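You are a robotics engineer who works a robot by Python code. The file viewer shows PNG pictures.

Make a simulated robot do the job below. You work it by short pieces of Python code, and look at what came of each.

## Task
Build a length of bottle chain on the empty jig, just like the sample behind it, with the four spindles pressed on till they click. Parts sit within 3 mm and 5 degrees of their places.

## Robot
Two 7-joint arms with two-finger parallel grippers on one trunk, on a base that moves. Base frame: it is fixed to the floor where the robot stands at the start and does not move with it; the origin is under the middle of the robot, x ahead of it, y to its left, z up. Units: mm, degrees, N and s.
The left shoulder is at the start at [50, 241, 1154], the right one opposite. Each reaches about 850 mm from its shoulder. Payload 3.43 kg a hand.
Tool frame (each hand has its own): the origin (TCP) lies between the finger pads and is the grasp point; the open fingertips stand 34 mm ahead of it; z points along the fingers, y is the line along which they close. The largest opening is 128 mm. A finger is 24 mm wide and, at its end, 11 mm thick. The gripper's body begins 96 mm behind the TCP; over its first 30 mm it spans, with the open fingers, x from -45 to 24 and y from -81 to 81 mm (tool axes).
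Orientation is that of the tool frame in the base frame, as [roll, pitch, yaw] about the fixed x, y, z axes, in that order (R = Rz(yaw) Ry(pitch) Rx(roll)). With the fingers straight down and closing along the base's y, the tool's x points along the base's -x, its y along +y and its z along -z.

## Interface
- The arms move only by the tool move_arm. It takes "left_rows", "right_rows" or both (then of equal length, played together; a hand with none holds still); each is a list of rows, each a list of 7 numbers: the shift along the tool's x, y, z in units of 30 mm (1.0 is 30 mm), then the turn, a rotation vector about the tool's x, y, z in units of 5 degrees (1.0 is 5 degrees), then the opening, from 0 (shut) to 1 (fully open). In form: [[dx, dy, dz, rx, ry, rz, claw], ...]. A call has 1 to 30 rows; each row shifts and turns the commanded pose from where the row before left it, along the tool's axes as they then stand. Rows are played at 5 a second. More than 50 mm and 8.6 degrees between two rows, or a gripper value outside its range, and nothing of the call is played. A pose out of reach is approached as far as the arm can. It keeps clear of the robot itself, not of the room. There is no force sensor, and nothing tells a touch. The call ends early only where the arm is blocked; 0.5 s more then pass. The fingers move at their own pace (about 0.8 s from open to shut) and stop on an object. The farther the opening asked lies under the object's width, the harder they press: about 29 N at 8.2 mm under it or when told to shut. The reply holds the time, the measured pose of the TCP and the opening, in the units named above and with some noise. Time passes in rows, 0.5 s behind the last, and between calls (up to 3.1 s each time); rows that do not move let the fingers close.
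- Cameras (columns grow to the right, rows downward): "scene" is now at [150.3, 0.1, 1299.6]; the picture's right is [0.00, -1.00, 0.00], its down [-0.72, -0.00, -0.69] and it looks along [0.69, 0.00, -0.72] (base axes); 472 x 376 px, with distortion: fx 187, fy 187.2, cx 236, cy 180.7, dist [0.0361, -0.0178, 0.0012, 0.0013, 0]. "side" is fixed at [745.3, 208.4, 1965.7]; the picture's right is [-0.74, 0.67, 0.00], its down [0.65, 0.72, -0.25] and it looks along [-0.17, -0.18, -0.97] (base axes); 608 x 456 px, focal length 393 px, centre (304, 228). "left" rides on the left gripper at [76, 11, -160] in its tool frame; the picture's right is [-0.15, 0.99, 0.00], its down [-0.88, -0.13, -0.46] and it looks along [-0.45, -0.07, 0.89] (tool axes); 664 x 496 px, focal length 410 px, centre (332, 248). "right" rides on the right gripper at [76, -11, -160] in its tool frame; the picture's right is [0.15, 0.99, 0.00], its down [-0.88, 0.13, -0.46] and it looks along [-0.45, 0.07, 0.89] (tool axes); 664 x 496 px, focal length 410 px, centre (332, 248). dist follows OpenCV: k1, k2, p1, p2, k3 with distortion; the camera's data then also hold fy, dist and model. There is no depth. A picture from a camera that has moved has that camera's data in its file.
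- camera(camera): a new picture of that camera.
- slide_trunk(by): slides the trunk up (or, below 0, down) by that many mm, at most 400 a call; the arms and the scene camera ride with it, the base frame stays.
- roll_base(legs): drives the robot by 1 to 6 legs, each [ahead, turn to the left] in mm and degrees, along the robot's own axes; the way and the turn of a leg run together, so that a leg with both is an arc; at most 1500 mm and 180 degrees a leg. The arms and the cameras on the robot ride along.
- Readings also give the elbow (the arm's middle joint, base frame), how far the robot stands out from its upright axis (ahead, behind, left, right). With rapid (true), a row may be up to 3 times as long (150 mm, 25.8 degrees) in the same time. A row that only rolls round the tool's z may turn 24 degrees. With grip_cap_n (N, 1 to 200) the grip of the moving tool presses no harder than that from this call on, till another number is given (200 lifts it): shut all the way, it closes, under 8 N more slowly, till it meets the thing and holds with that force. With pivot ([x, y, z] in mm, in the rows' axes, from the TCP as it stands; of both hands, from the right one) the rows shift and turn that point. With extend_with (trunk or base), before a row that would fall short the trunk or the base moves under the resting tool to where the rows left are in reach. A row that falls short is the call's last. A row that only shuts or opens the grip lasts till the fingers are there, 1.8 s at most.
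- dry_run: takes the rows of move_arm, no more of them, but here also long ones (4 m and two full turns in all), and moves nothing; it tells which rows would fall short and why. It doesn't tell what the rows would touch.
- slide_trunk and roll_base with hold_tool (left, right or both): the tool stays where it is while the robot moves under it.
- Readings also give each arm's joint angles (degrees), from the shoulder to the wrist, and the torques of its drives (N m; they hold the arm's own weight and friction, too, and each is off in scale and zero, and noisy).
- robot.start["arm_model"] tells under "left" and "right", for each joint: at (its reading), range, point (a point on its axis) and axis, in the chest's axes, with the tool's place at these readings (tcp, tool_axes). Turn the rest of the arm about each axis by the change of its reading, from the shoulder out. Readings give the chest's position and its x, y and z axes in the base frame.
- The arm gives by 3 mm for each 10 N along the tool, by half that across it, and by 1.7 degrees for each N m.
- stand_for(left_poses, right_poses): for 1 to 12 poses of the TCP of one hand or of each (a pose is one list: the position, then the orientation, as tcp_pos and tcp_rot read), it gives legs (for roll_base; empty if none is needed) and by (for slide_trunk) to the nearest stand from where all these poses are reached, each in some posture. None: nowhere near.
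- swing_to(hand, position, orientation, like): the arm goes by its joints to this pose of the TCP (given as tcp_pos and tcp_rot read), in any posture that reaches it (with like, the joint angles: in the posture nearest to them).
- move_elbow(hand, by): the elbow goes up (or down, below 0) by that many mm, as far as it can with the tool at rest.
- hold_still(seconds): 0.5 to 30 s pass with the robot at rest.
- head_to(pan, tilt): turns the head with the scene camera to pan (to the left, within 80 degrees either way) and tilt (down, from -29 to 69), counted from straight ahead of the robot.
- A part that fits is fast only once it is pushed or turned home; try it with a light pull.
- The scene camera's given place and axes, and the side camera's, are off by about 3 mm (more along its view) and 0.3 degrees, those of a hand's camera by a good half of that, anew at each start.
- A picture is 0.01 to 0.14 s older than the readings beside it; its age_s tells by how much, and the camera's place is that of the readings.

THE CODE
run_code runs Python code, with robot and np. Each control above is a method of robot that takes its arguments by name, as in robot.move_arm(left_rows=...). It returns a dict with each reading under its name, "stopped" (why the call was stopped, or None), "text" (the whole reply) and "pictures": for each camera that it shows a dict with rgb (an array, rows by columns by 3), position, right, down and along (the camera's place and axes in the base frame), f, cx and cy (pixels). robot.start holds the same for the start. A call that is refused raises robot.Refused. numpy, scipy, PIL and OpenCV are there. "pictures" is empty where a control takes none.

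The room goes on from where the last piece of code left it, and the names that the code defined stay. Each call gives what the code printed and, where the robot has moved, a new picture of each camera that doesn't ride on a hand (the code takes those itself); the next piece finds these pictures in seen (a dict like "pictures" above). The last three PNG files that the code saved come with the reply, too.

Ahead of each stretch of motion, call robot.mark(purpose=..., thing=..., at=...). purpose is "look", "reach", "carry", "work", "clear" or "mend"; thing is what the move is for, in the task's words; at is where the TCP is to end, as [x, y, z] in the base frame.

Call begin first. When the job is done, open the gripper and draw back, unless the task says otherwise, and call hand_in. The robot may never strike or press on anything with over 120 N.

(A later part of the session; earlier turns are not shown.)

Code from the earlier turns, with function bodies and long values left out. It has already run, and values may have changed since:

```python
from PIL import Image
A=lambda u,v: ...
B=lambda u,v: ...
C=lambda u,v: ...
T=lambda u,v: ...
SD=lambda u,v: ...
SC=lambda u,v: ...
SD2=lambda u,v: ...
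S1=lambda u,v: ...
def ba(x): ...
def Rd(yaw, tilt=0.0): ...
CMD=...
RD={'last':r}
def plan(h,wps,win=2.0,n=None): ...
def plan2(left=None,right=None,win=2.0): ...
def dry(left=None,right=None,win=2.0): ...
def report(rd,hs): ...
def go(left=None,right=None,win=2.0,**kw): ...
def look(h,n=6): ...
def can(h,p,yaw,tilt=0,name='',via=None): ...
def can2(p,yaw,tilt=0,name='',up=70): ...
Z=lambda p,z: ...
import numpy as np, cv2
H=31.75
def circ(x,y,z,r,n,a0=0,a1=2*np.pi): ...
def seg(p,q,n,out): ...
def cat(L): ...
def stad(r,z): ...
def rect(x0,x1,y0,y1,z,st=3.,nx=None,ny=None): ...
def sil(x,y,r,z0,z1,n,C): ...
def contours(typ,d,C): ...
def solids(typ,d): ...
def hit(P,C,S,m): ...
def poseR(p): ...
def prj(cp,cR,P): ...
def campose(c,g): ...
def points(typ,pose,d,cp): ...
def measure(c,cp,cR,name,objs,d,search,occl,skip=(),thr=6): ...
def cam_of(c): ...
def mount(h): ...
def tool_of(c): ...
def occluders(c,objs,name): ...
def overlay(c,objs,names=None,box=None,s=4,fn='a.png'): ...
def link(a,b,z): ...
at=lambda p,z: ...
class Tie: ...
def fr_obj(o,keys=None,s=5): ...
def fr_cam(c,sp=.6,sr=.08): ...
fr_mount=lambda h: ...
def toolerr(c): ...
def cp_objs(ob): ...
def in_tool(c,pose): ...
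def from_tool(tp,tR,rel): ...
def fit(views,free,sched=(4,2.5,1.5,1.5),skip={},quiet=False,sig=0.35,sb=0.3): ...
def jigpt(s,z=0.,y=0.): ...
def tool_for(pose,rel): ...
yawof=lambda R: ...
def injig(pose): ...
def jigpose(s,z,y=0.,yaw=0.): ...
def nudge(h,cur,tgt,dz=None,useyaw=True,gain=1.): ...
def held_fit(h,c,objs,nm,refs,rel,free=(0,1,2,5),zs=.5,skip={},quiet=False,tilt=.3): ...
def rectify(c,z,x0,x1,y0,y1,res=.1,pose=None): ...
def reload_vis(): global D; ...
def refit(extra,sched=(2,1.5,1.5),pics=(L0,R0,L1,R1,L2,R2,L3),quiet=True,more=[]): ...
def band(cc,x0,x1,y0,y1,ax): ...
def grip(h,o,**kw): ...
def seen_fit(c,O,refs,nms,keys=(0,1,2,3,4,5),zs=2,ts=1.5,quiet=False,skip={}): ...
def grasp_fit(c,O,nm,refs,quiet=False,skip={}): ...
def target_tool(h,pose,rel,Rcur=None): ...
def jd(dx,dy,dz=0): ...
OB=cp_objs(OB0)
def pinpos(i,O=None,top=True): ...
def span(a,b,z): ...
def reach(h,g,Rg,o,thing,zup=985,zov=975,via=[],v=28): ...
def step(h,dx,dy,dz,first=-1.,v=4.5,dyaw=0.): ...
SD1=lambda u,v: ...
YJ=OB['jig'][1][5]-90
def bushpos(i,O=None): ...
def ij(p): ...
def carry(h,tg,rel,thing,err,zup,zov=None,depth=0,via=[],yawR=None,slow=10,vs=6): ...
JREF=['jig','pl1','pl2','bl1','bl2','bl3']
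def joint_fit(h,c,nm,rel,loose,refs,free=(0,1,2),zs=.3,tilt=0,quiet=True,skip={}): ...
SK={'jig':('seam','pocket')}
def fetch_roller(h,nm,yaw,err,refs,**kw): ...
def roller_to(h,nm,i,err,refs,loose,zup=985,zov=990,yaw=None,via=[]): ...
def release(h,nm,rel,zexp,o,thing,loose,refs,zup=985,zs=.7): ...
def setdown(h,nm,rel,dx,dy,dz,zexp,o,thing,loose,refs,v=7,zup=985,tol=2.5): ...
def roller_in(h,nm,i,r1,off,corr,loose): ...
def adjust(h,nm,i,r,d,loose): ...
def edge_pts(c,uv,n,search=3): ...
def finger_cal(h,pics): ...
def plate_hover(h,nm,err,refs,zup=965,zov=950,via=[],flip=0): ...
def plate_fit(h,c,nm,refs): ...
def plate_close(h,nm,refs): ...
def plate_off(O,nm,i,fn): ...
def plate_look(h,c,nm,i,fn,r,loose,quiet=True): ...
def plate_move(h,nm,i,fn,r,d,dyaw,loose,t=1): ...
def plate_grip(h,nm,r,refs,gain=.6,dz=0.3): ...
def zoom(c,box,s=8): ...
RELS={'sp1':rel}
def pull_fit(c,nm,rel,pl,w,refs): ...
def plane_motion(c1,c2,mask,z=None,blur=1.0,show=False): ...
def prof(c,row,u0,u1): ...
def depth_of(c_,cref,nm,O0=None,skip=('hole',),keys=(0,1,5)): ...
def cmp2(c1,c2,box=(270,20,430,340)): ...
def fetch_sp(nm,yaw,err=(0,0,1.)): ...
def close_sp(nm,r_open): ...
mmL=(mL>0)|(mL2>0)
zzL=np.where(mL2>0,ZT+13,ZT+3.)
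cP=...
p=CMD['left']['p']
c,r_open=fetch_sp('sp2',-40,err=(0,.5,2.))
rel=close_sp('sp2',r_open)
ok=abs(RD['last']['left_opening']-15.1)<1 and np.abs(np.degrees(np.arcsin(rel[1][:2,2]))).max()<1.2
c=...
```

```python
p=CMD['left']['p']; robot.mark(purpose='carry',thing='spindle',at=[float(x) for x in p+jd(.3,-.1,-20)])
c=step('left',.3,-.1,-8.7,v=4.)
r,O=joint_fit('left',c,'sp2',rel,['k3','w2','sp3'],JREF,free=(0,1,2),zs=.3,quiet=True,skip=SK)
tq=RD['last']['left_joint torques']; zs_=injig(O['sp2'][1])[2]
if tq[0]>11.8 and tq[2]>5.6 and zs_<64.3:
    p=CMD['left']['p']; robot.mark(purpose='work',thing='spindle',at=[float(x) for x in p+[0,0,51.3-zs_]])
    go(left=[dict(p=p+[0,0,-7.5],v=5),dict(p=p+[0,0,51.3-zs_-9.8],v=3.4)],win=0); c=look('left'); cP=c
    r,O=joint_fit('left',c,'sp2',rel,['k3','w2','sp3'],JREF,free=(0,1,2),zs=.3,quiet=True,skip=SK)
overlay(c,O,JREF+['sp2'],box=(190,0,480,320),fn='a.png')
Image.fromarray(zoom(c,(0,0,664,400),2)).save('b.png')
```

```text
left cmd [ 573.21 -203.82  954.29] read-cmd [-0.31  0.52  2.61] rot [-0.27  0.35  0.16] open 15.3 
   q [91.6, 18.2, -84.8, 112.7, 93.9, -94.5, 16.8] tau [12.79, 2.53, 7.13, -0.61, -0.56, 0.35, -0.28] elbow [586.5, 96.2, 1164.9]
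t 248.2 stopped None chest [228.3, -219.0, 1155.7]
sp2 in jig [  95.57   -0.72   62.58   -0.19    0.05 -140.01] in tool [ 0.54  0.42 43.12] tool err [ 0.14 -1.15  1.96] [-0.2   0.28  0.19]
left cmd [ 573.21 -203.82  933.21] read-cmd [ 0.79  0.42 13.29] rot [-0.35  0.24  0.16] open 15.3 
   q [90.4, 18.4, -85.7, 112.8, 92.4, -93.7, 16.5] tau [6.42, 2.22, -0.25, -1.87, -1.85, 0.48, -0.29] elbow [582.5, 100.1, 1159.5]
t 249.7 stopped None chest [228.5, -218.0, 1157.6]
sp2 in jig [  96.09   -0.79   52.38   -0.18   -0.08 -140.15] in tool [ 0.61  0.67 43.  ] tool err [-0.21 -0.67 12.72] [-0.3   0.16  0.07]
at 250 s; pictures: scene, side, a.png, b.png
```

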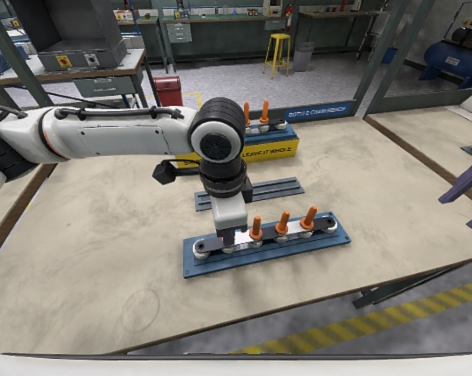

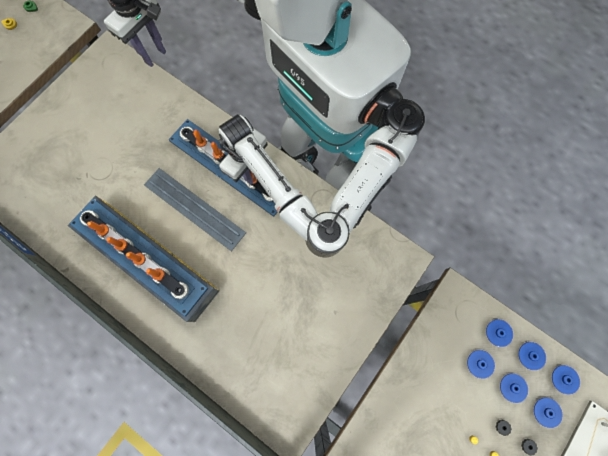

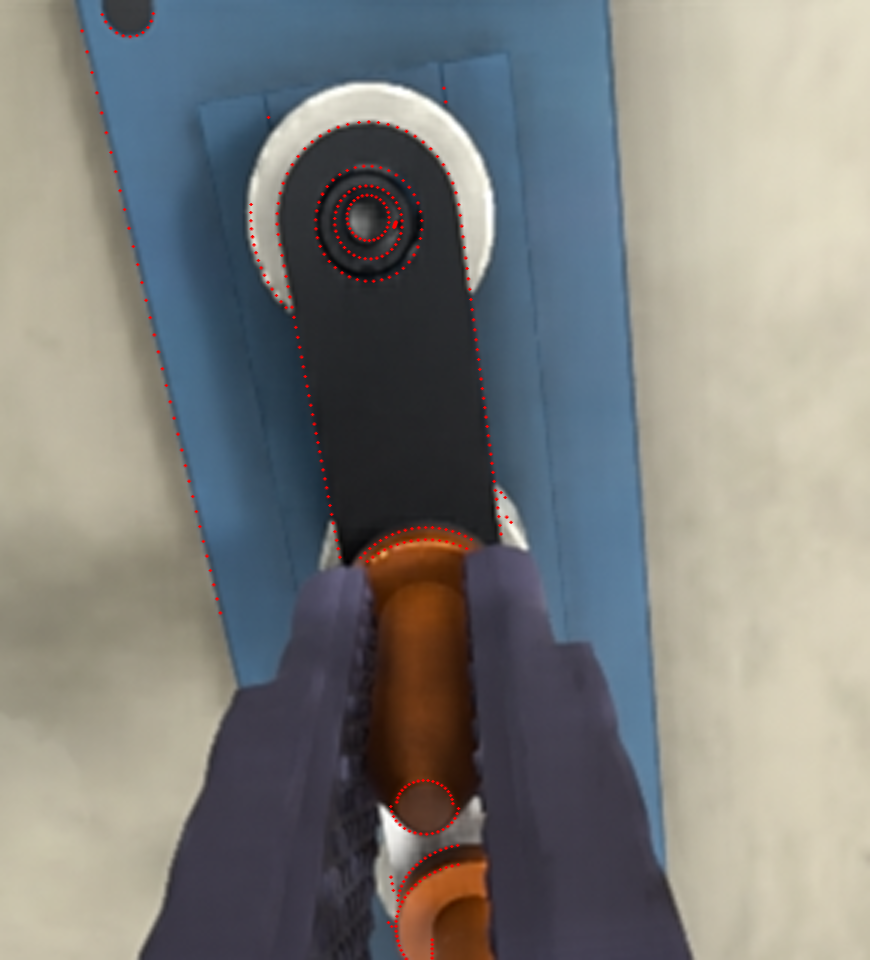

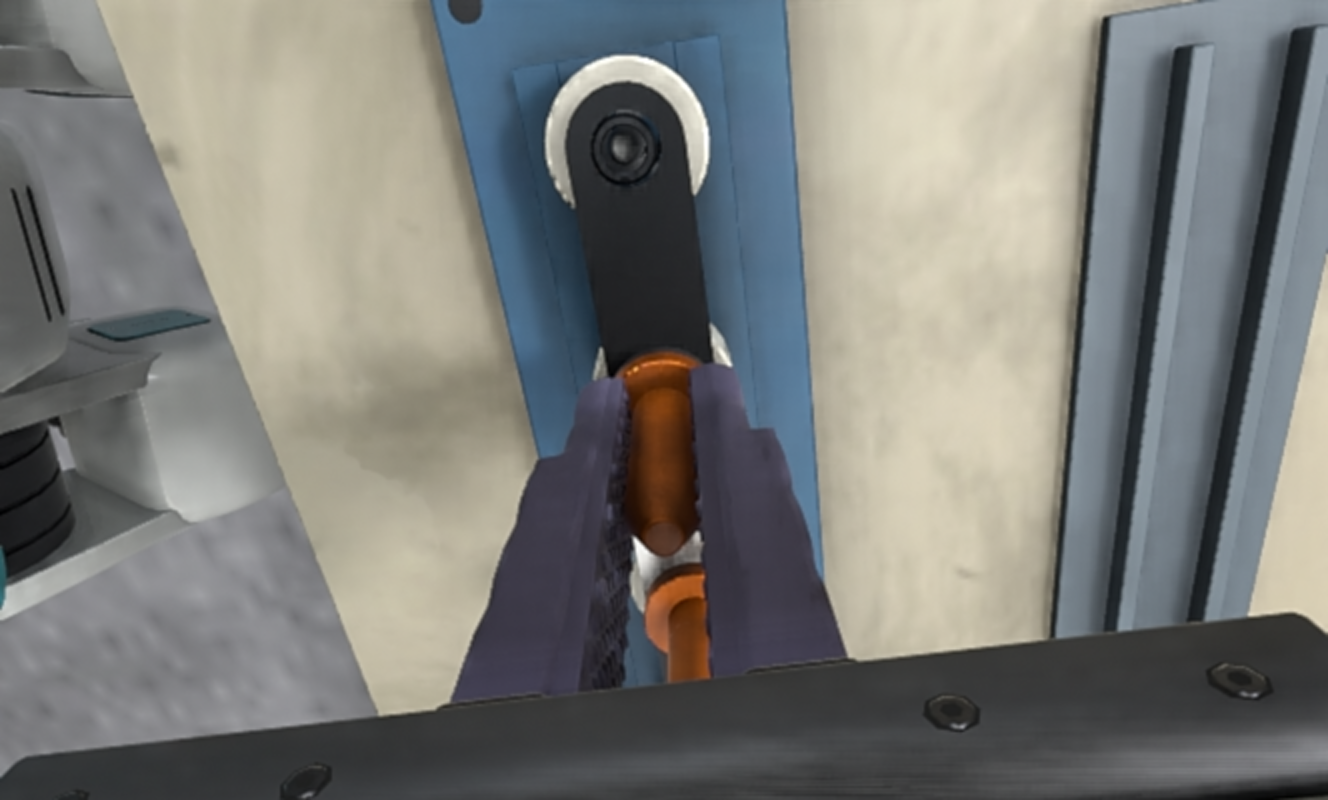

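```python
p=CMD['left']['p']; q=Z(p,950.3); robot.mark(purpose='work',thing='spindle',at=[float(x) for x in q])
go(left=[dict(p=q,v=4.3)],win=0); c=look('left')
plane_motion(cP,c,mmL,z=zzL)
cmp2(cP,c)
```

```text
left cmd [ 573.21 -203.82  950.3 ] read-cmd [ 1.49  0.92 -2.2 ] rot [0.08 0.63 0.06] open 15.3 
   q [90.7, 18.1, -85.3, 112.5, 93.1, -94.3, 16.5] tau [17.03, 2.11, 9.38, -1.07, -0.56, -0.28, -0.24] elbow [581.6, 97.5, 1160.7]
t 250.9 stopped None chest [229.9, -219.1, 1156.3]
143 -> 144 tool move [ 0.31 -0.23  1.69] rot [0.28 0.28 0.02] rms 0.0108 of 0.1193 read move [0.7 0.5 1.6]
at 251 s; pictures: scene, side, b.png, a.png
```

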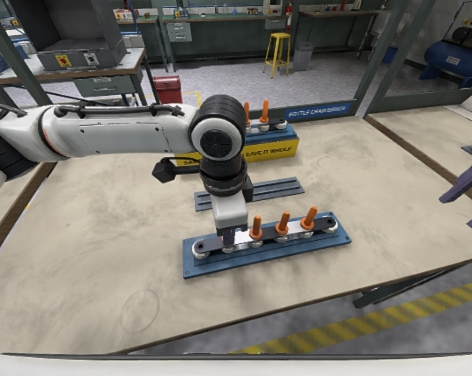

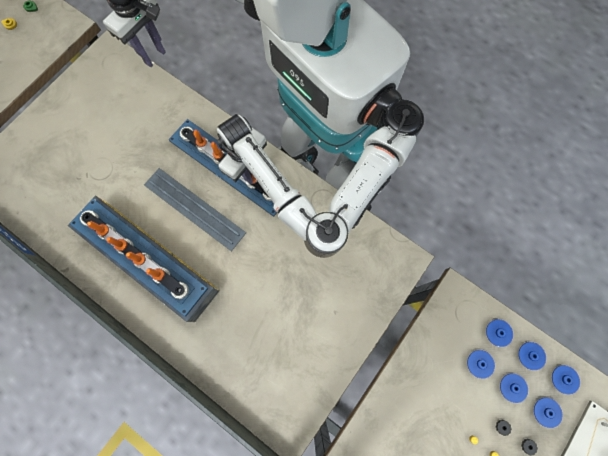

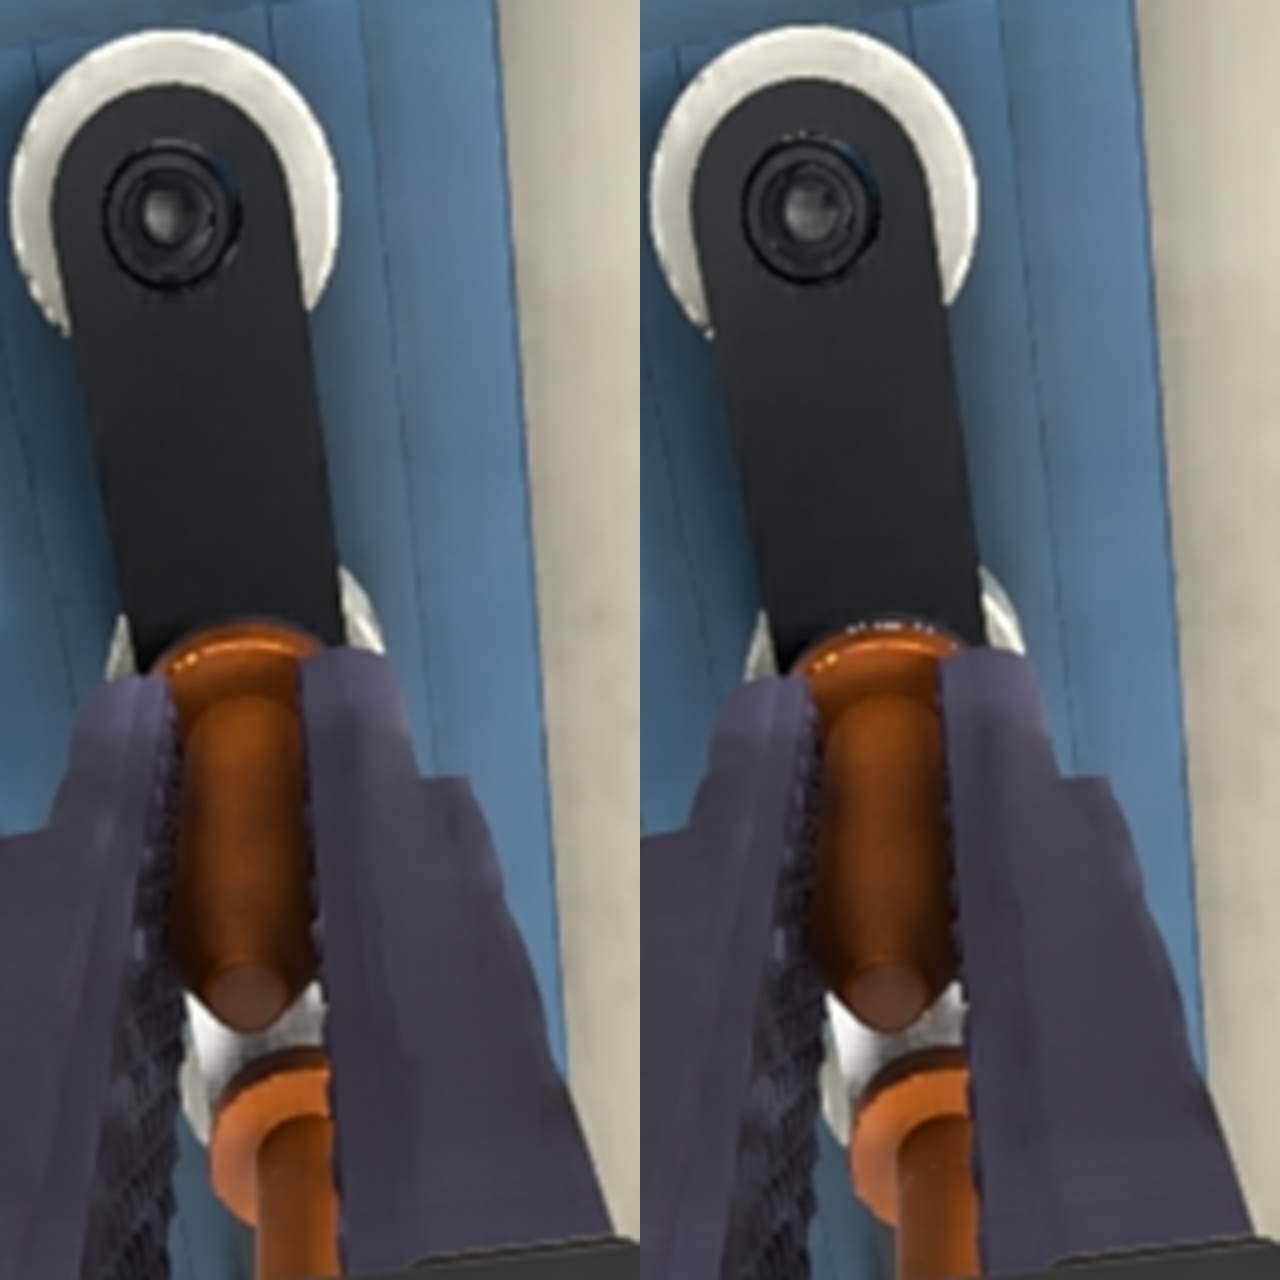

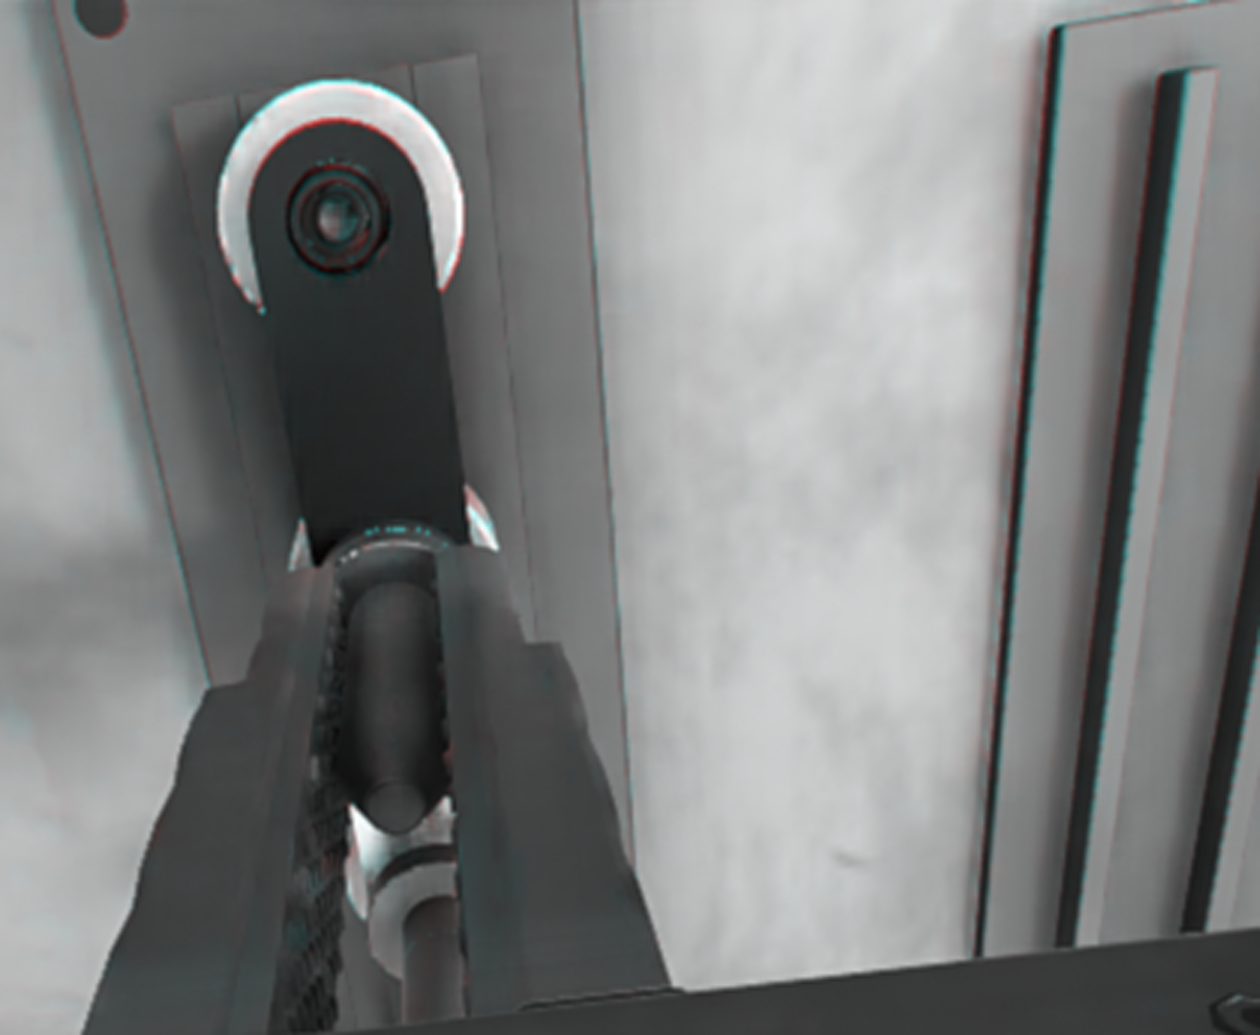

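```python
p=CMD['left']['p']; robot.mark(purpose='work',thing='spindle',at=[float(p[0]),float(p[1]),945.])
go(left=[dict(p=Z(p,941.8),v=4.3)],win=0); c=look('left')
plane_motion(cP,c,mmL,z=zzL)
c=release('left','sp2',rel,51.9,40,'spindle',['k3','w2','sp3'],JREF,zup=1050,zs=1.5)
for k in['k3','w2','sp3']: print(k,injig(OB[k][1]))
Image.fromarray(zoom(c,(0,0,664,400),2)).save('a.png')
```

```text
left cmd [ 573.21 -203.82  941.8 ] read-cmd [0.09 0.82 4.3 ] rot [-0.22  0.06  0.26] open 15.3 
   q [90.4, 18.3, -85.5, 113.0, 92.3, -94.0, 16.8] tau [12.39, 2.69, 5.91, -0.83, -0.82, 0.22, -0.25] elbow [582.8, 97.6, 1161.1]
t 251.7 stopped None chest [229.7, -218.4, 1157.0]
143 -> 145 tool move [-0.   -0.06  0.2 ] rot [ 0.1  -0.09 -0.01] rms 0.0097 of 0.1193 read move [-0.7  0.4 -0.4]
left cmd [ 573.21 -203.82  941.8 ] read-cmd [ 0.99 -0.38  3.2 ] rot [-0.22  0.06  0.26] open 40.4 
   q [90.3, 18.3, -85.7, 113.1, 92.0, -93.8, 16.8] tau [12.63, 2.22, 6.71, 0.17, 0.09, -0.02, -0.18] elbow [584.7, 96.5, 1158.2]
t 252.5 stopped None chest [230.2, -218.5, 1156.9]
placed sp2 [  96.06   -0.38   52.2     0.      0.   -139.97]
k3 [ 126.99   -0.63   40.53    0.      0.   -179.6 ]
w2 [ 63.69  -0.38  46.53   0.     0.   179.64]
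sp3 [  32.62    0.17   52.1     0.      0.   -169.95]
at 253 s; pictures: scene, side, b.png, a.png
```

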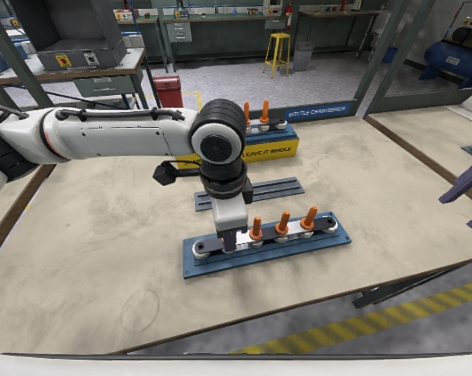

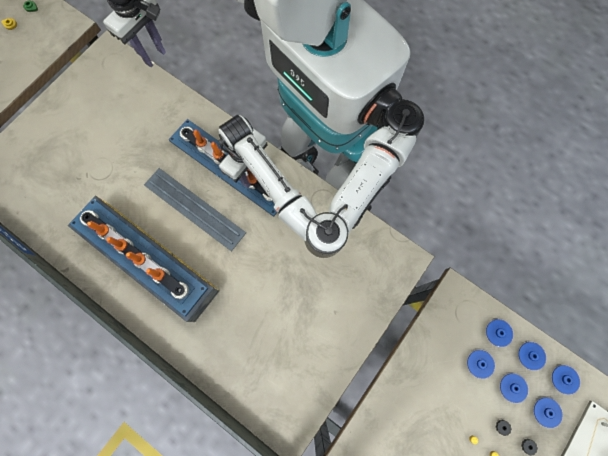

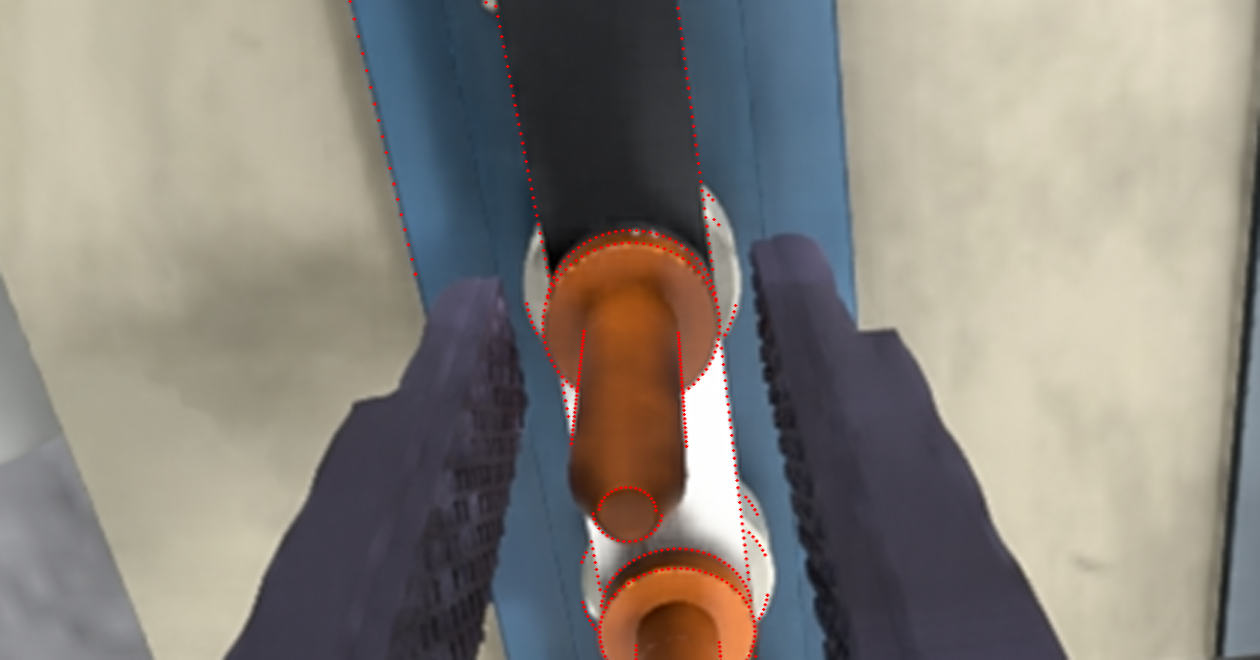

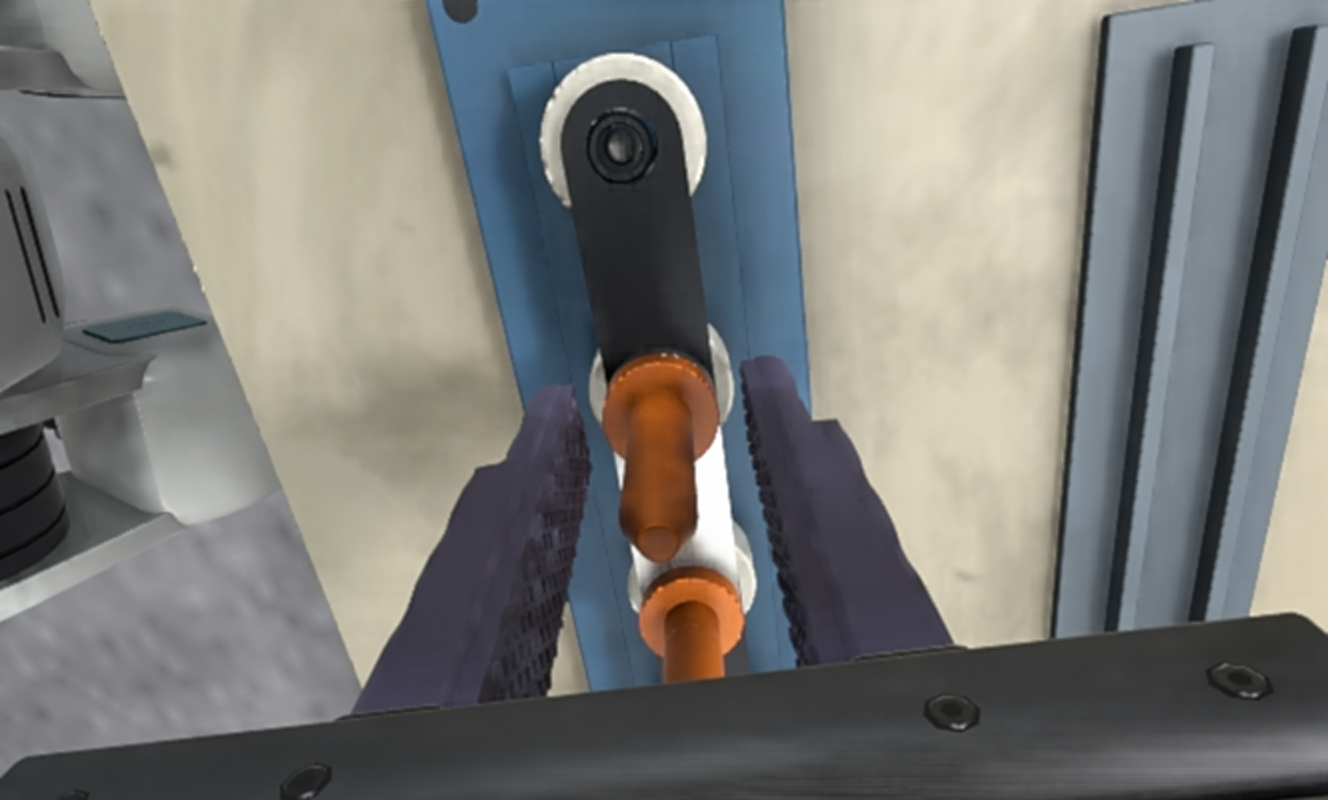

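```python
JREF.append('sp2')
p0=CMD['left']['p']; e=np.array([590,150,1060.])
w=[dict(p=p0+jd(20,0,40),v=28),dict(p=p0+jd(60,0,65),v=40),dict(p=e,R=Rd(-45),o=70)]
t=dry(left=w)
if 'every row' in t['text']:
    robot.mark(purpose='clear',thing='bottle chain',at=[float(x) for x in e])
    go(left=w)
def avg(name,n=8):
    L=[robot.camera(camera=name)['pictures'][name] for _ in range(n)]
    c=dict(L[-1]); c['f32']=np.mean([l['rgb'].astype(np.float32) for l in L],0); return c
SCf=avg('scene'); SDf=avg('side')
Image.fromarray(zoom(SCf,(160,90,370,290),6)).save('a.png')
Image.fromarray(zoom(SDf,(60,110,310,330),5)).save('b.png')
```

```text
12 rows: every row is in reach
left cmd [ 590.  150. 1060.] read-cmd [1.7 1.1 1.7] rot [-0.28  0.14  0.5 ] open 69.4 
   q [97.8, 76.7, -71.2, 114.4, 103.7, -113.0, -3.1] tau [8.87, 0.0, 5.75, -0.65, -0.03, -0.15, -0.19] elbow [373.9, 316.5, 1175.5]
t 255.4 stopped None chest [230.2, -218.5, 1157.3]
at 255 s; pictures: scene, side, a.png, b.png
```

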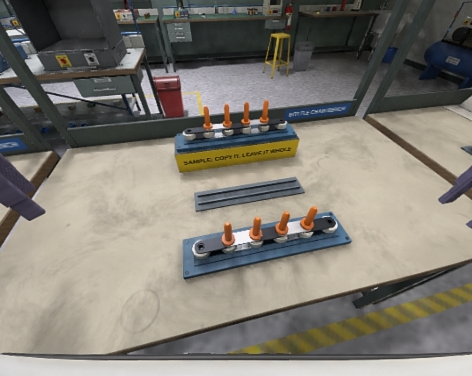

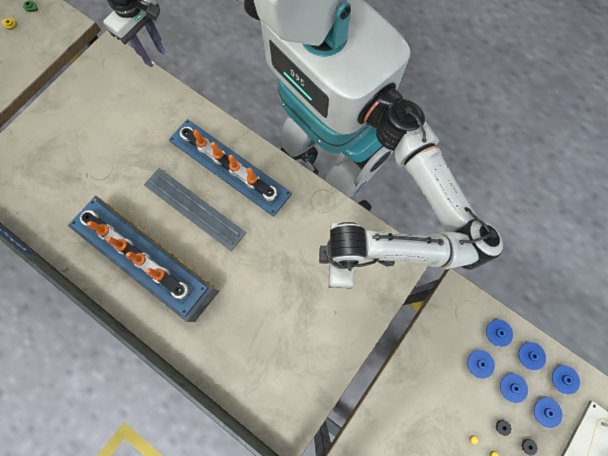

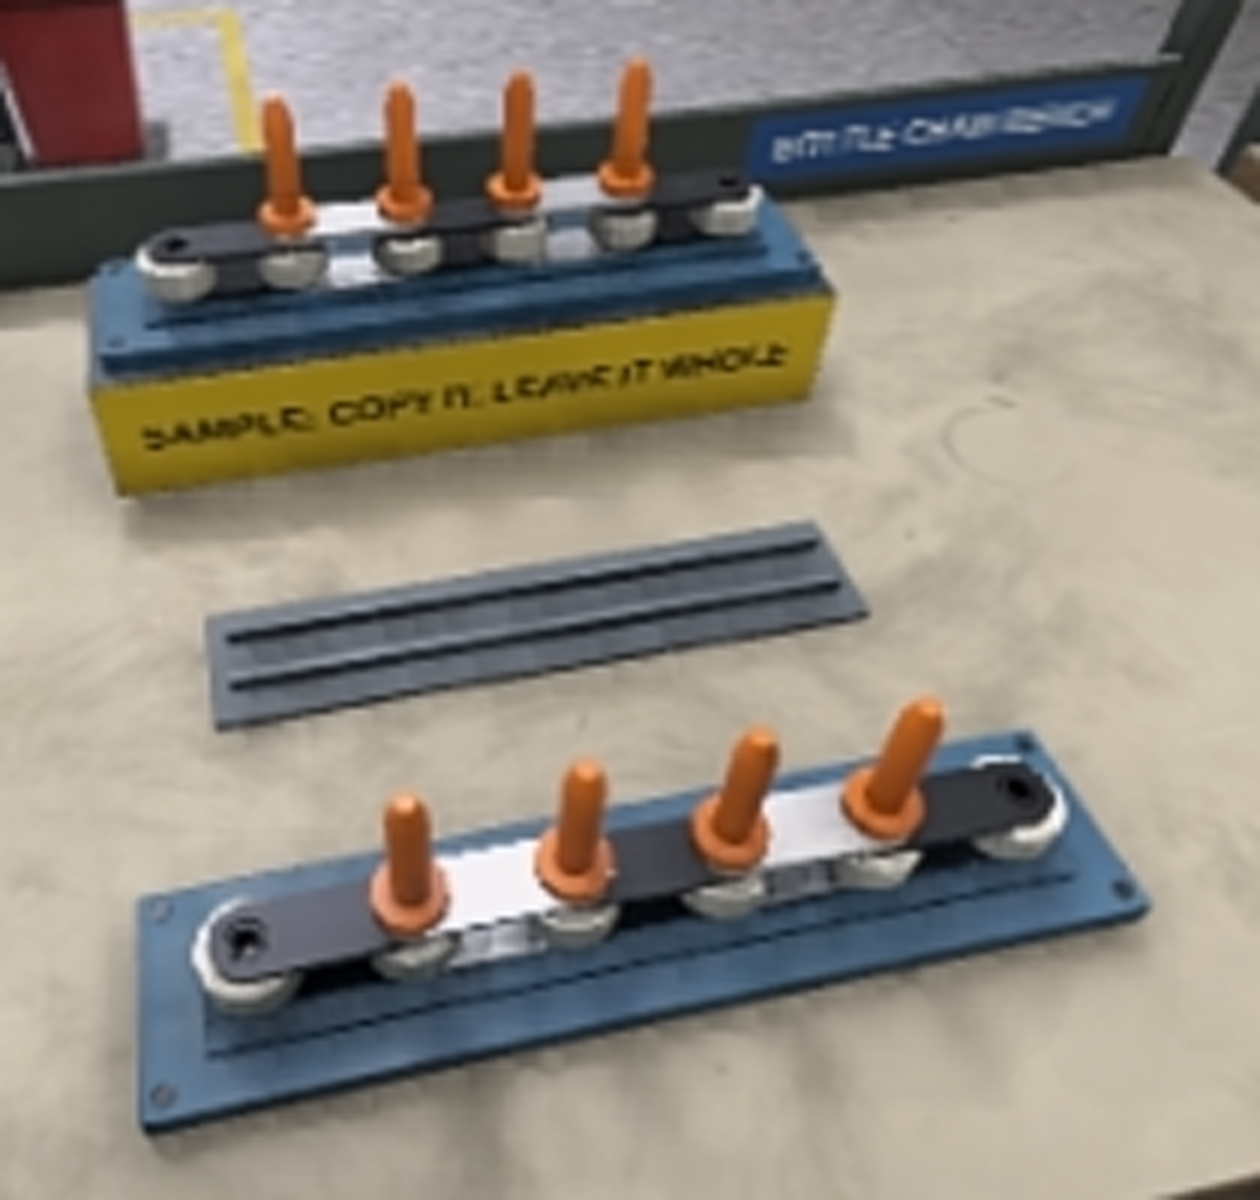

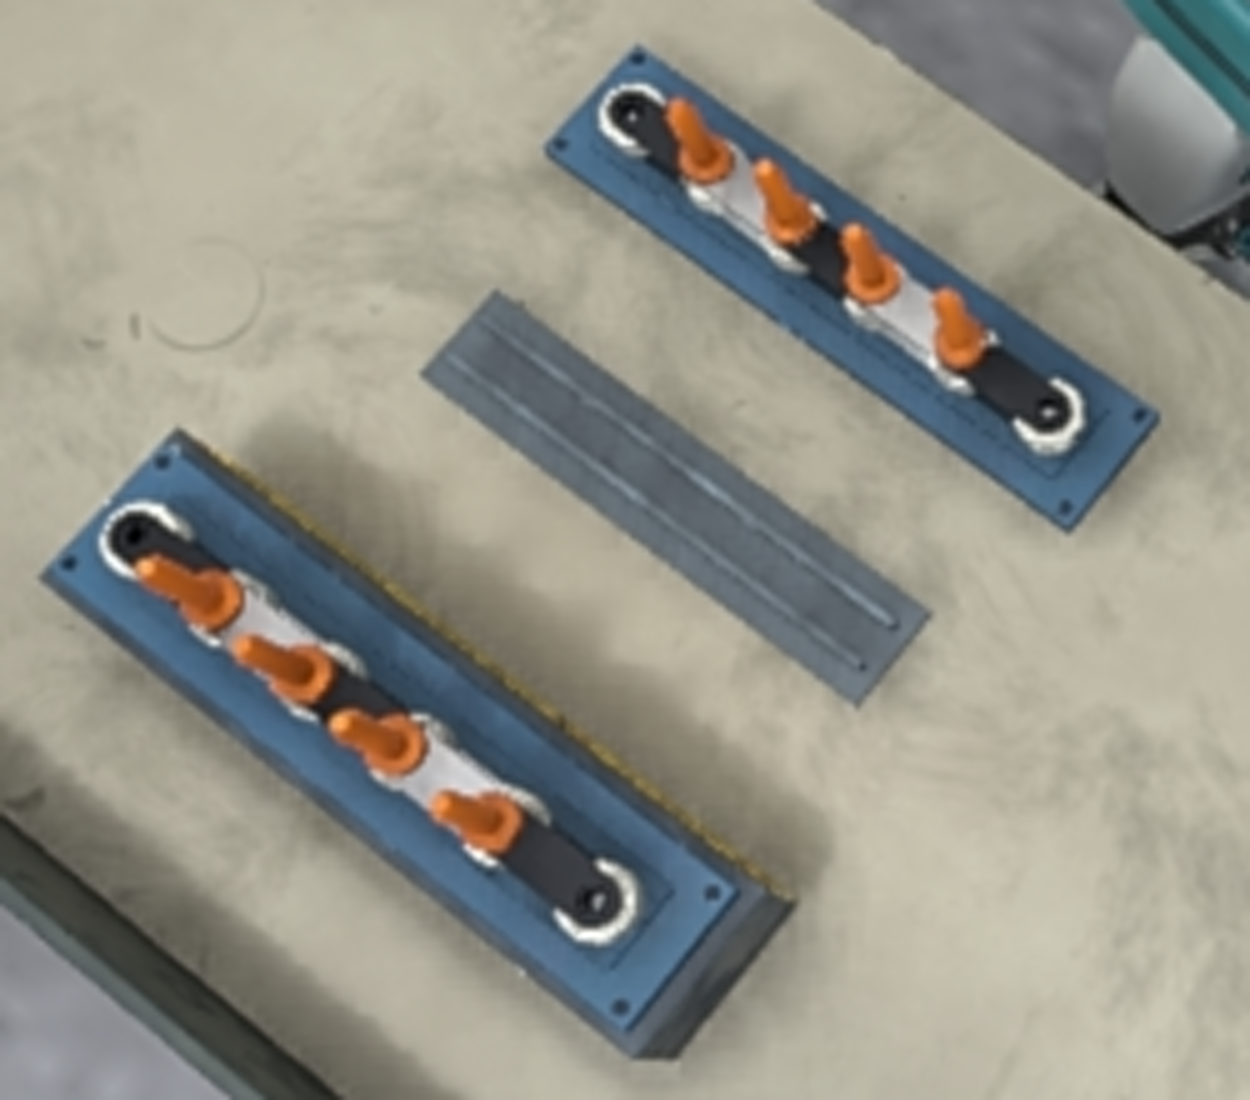

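```python
for k,(t,p) in OB.items():
    if k=='jig': continue
    j=injig(p); dx=j[0]-np.round(j[0]/H)*H; yaw=0 if t in('roller','spindle') else (j[5]+90)%180-90
    print('%-4s %-8s x %7.1f  off %.1f %.1f  z %.1f  yaw %.1f'%(k,t,j[0],dx,j[1],j[2],yaw))
rd=RD['last']; print(rd['left_tcp_pos'],rd['left_opening'],rd['right_tcp_pos'],rd['right_opening'])
```

```text
pl1  pin      x    63.6  off 0.1 -0.3  z 14.5  yaw -0.8
pl2  pin      x   -63.3  off 0.2 0.4  z 14.5  yaw 0.1
bl1  bush     x    -0.9  off -0.9 0.9  z 18.8  yaw -0.1
bl2  bush     x  -127.1  off -0.1 0.8  z 18.6  yaw 0.5
bl3  bush     x   127.1  off 0.1 -0.5  z 18.6  yaw -0.2
rA   roller   x    95.5  off 0.3 -0.1  z 23.4  yaw 0.0
rB   roller   x   158.3  off -0.4 -0.6  z 23.4  yaw 0.0
rC   roller   x  -158.9  off -0.2 0.9  z 23.4  yaw 0.0
rD   roller   x   -96.0  off -0.7 0.9  z 23.4  yaw 0.0
rE   roller   x   -32.4  off -0.7 1.1  z 23.4  yaw 0.0
rF   roller   x    30.3  off -1.5 0.5  z 23.4  yaw 0.0
sp1  spindle  x   -95.0  off 0.3 0.3  z 52.1  yaw 0.0
sp2  spindle  x    96.1  off 0.8 -0.4  z 52.2  yaw 0.0
sp3  spindle  x    32.6  off 0.9 0.2  z 52.1  yaw 0.0
sp4  spindle  x   -31.2  off 0.6 0.4  z 52.2  yaw 0.0
k3   dark     x   127.0  off -0.0 -0.6  z 40.5  yaw 0.4
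w2   bright   x    63.7  off 0.2 -0.4  z 46.5  yaw -0.4
k2   dark     x    -1.1  off -1.1 0.2  z 40.2  yaw 0.1
k1   dark     x  -127.4  off -0.4 1.0  z 40.5  yaw 0.2
w1   bright   x   -63.4  off 0.1 0.5  z 46.9  yaw -0.0
[591.7, 151.1, 1061.7] 69.4 [559.8, -609.4, 1058.9] 40.2
at 255 s; pictures: none, as the robot has not moved
```

Request:
hand_in()

```text
Handed in.
```

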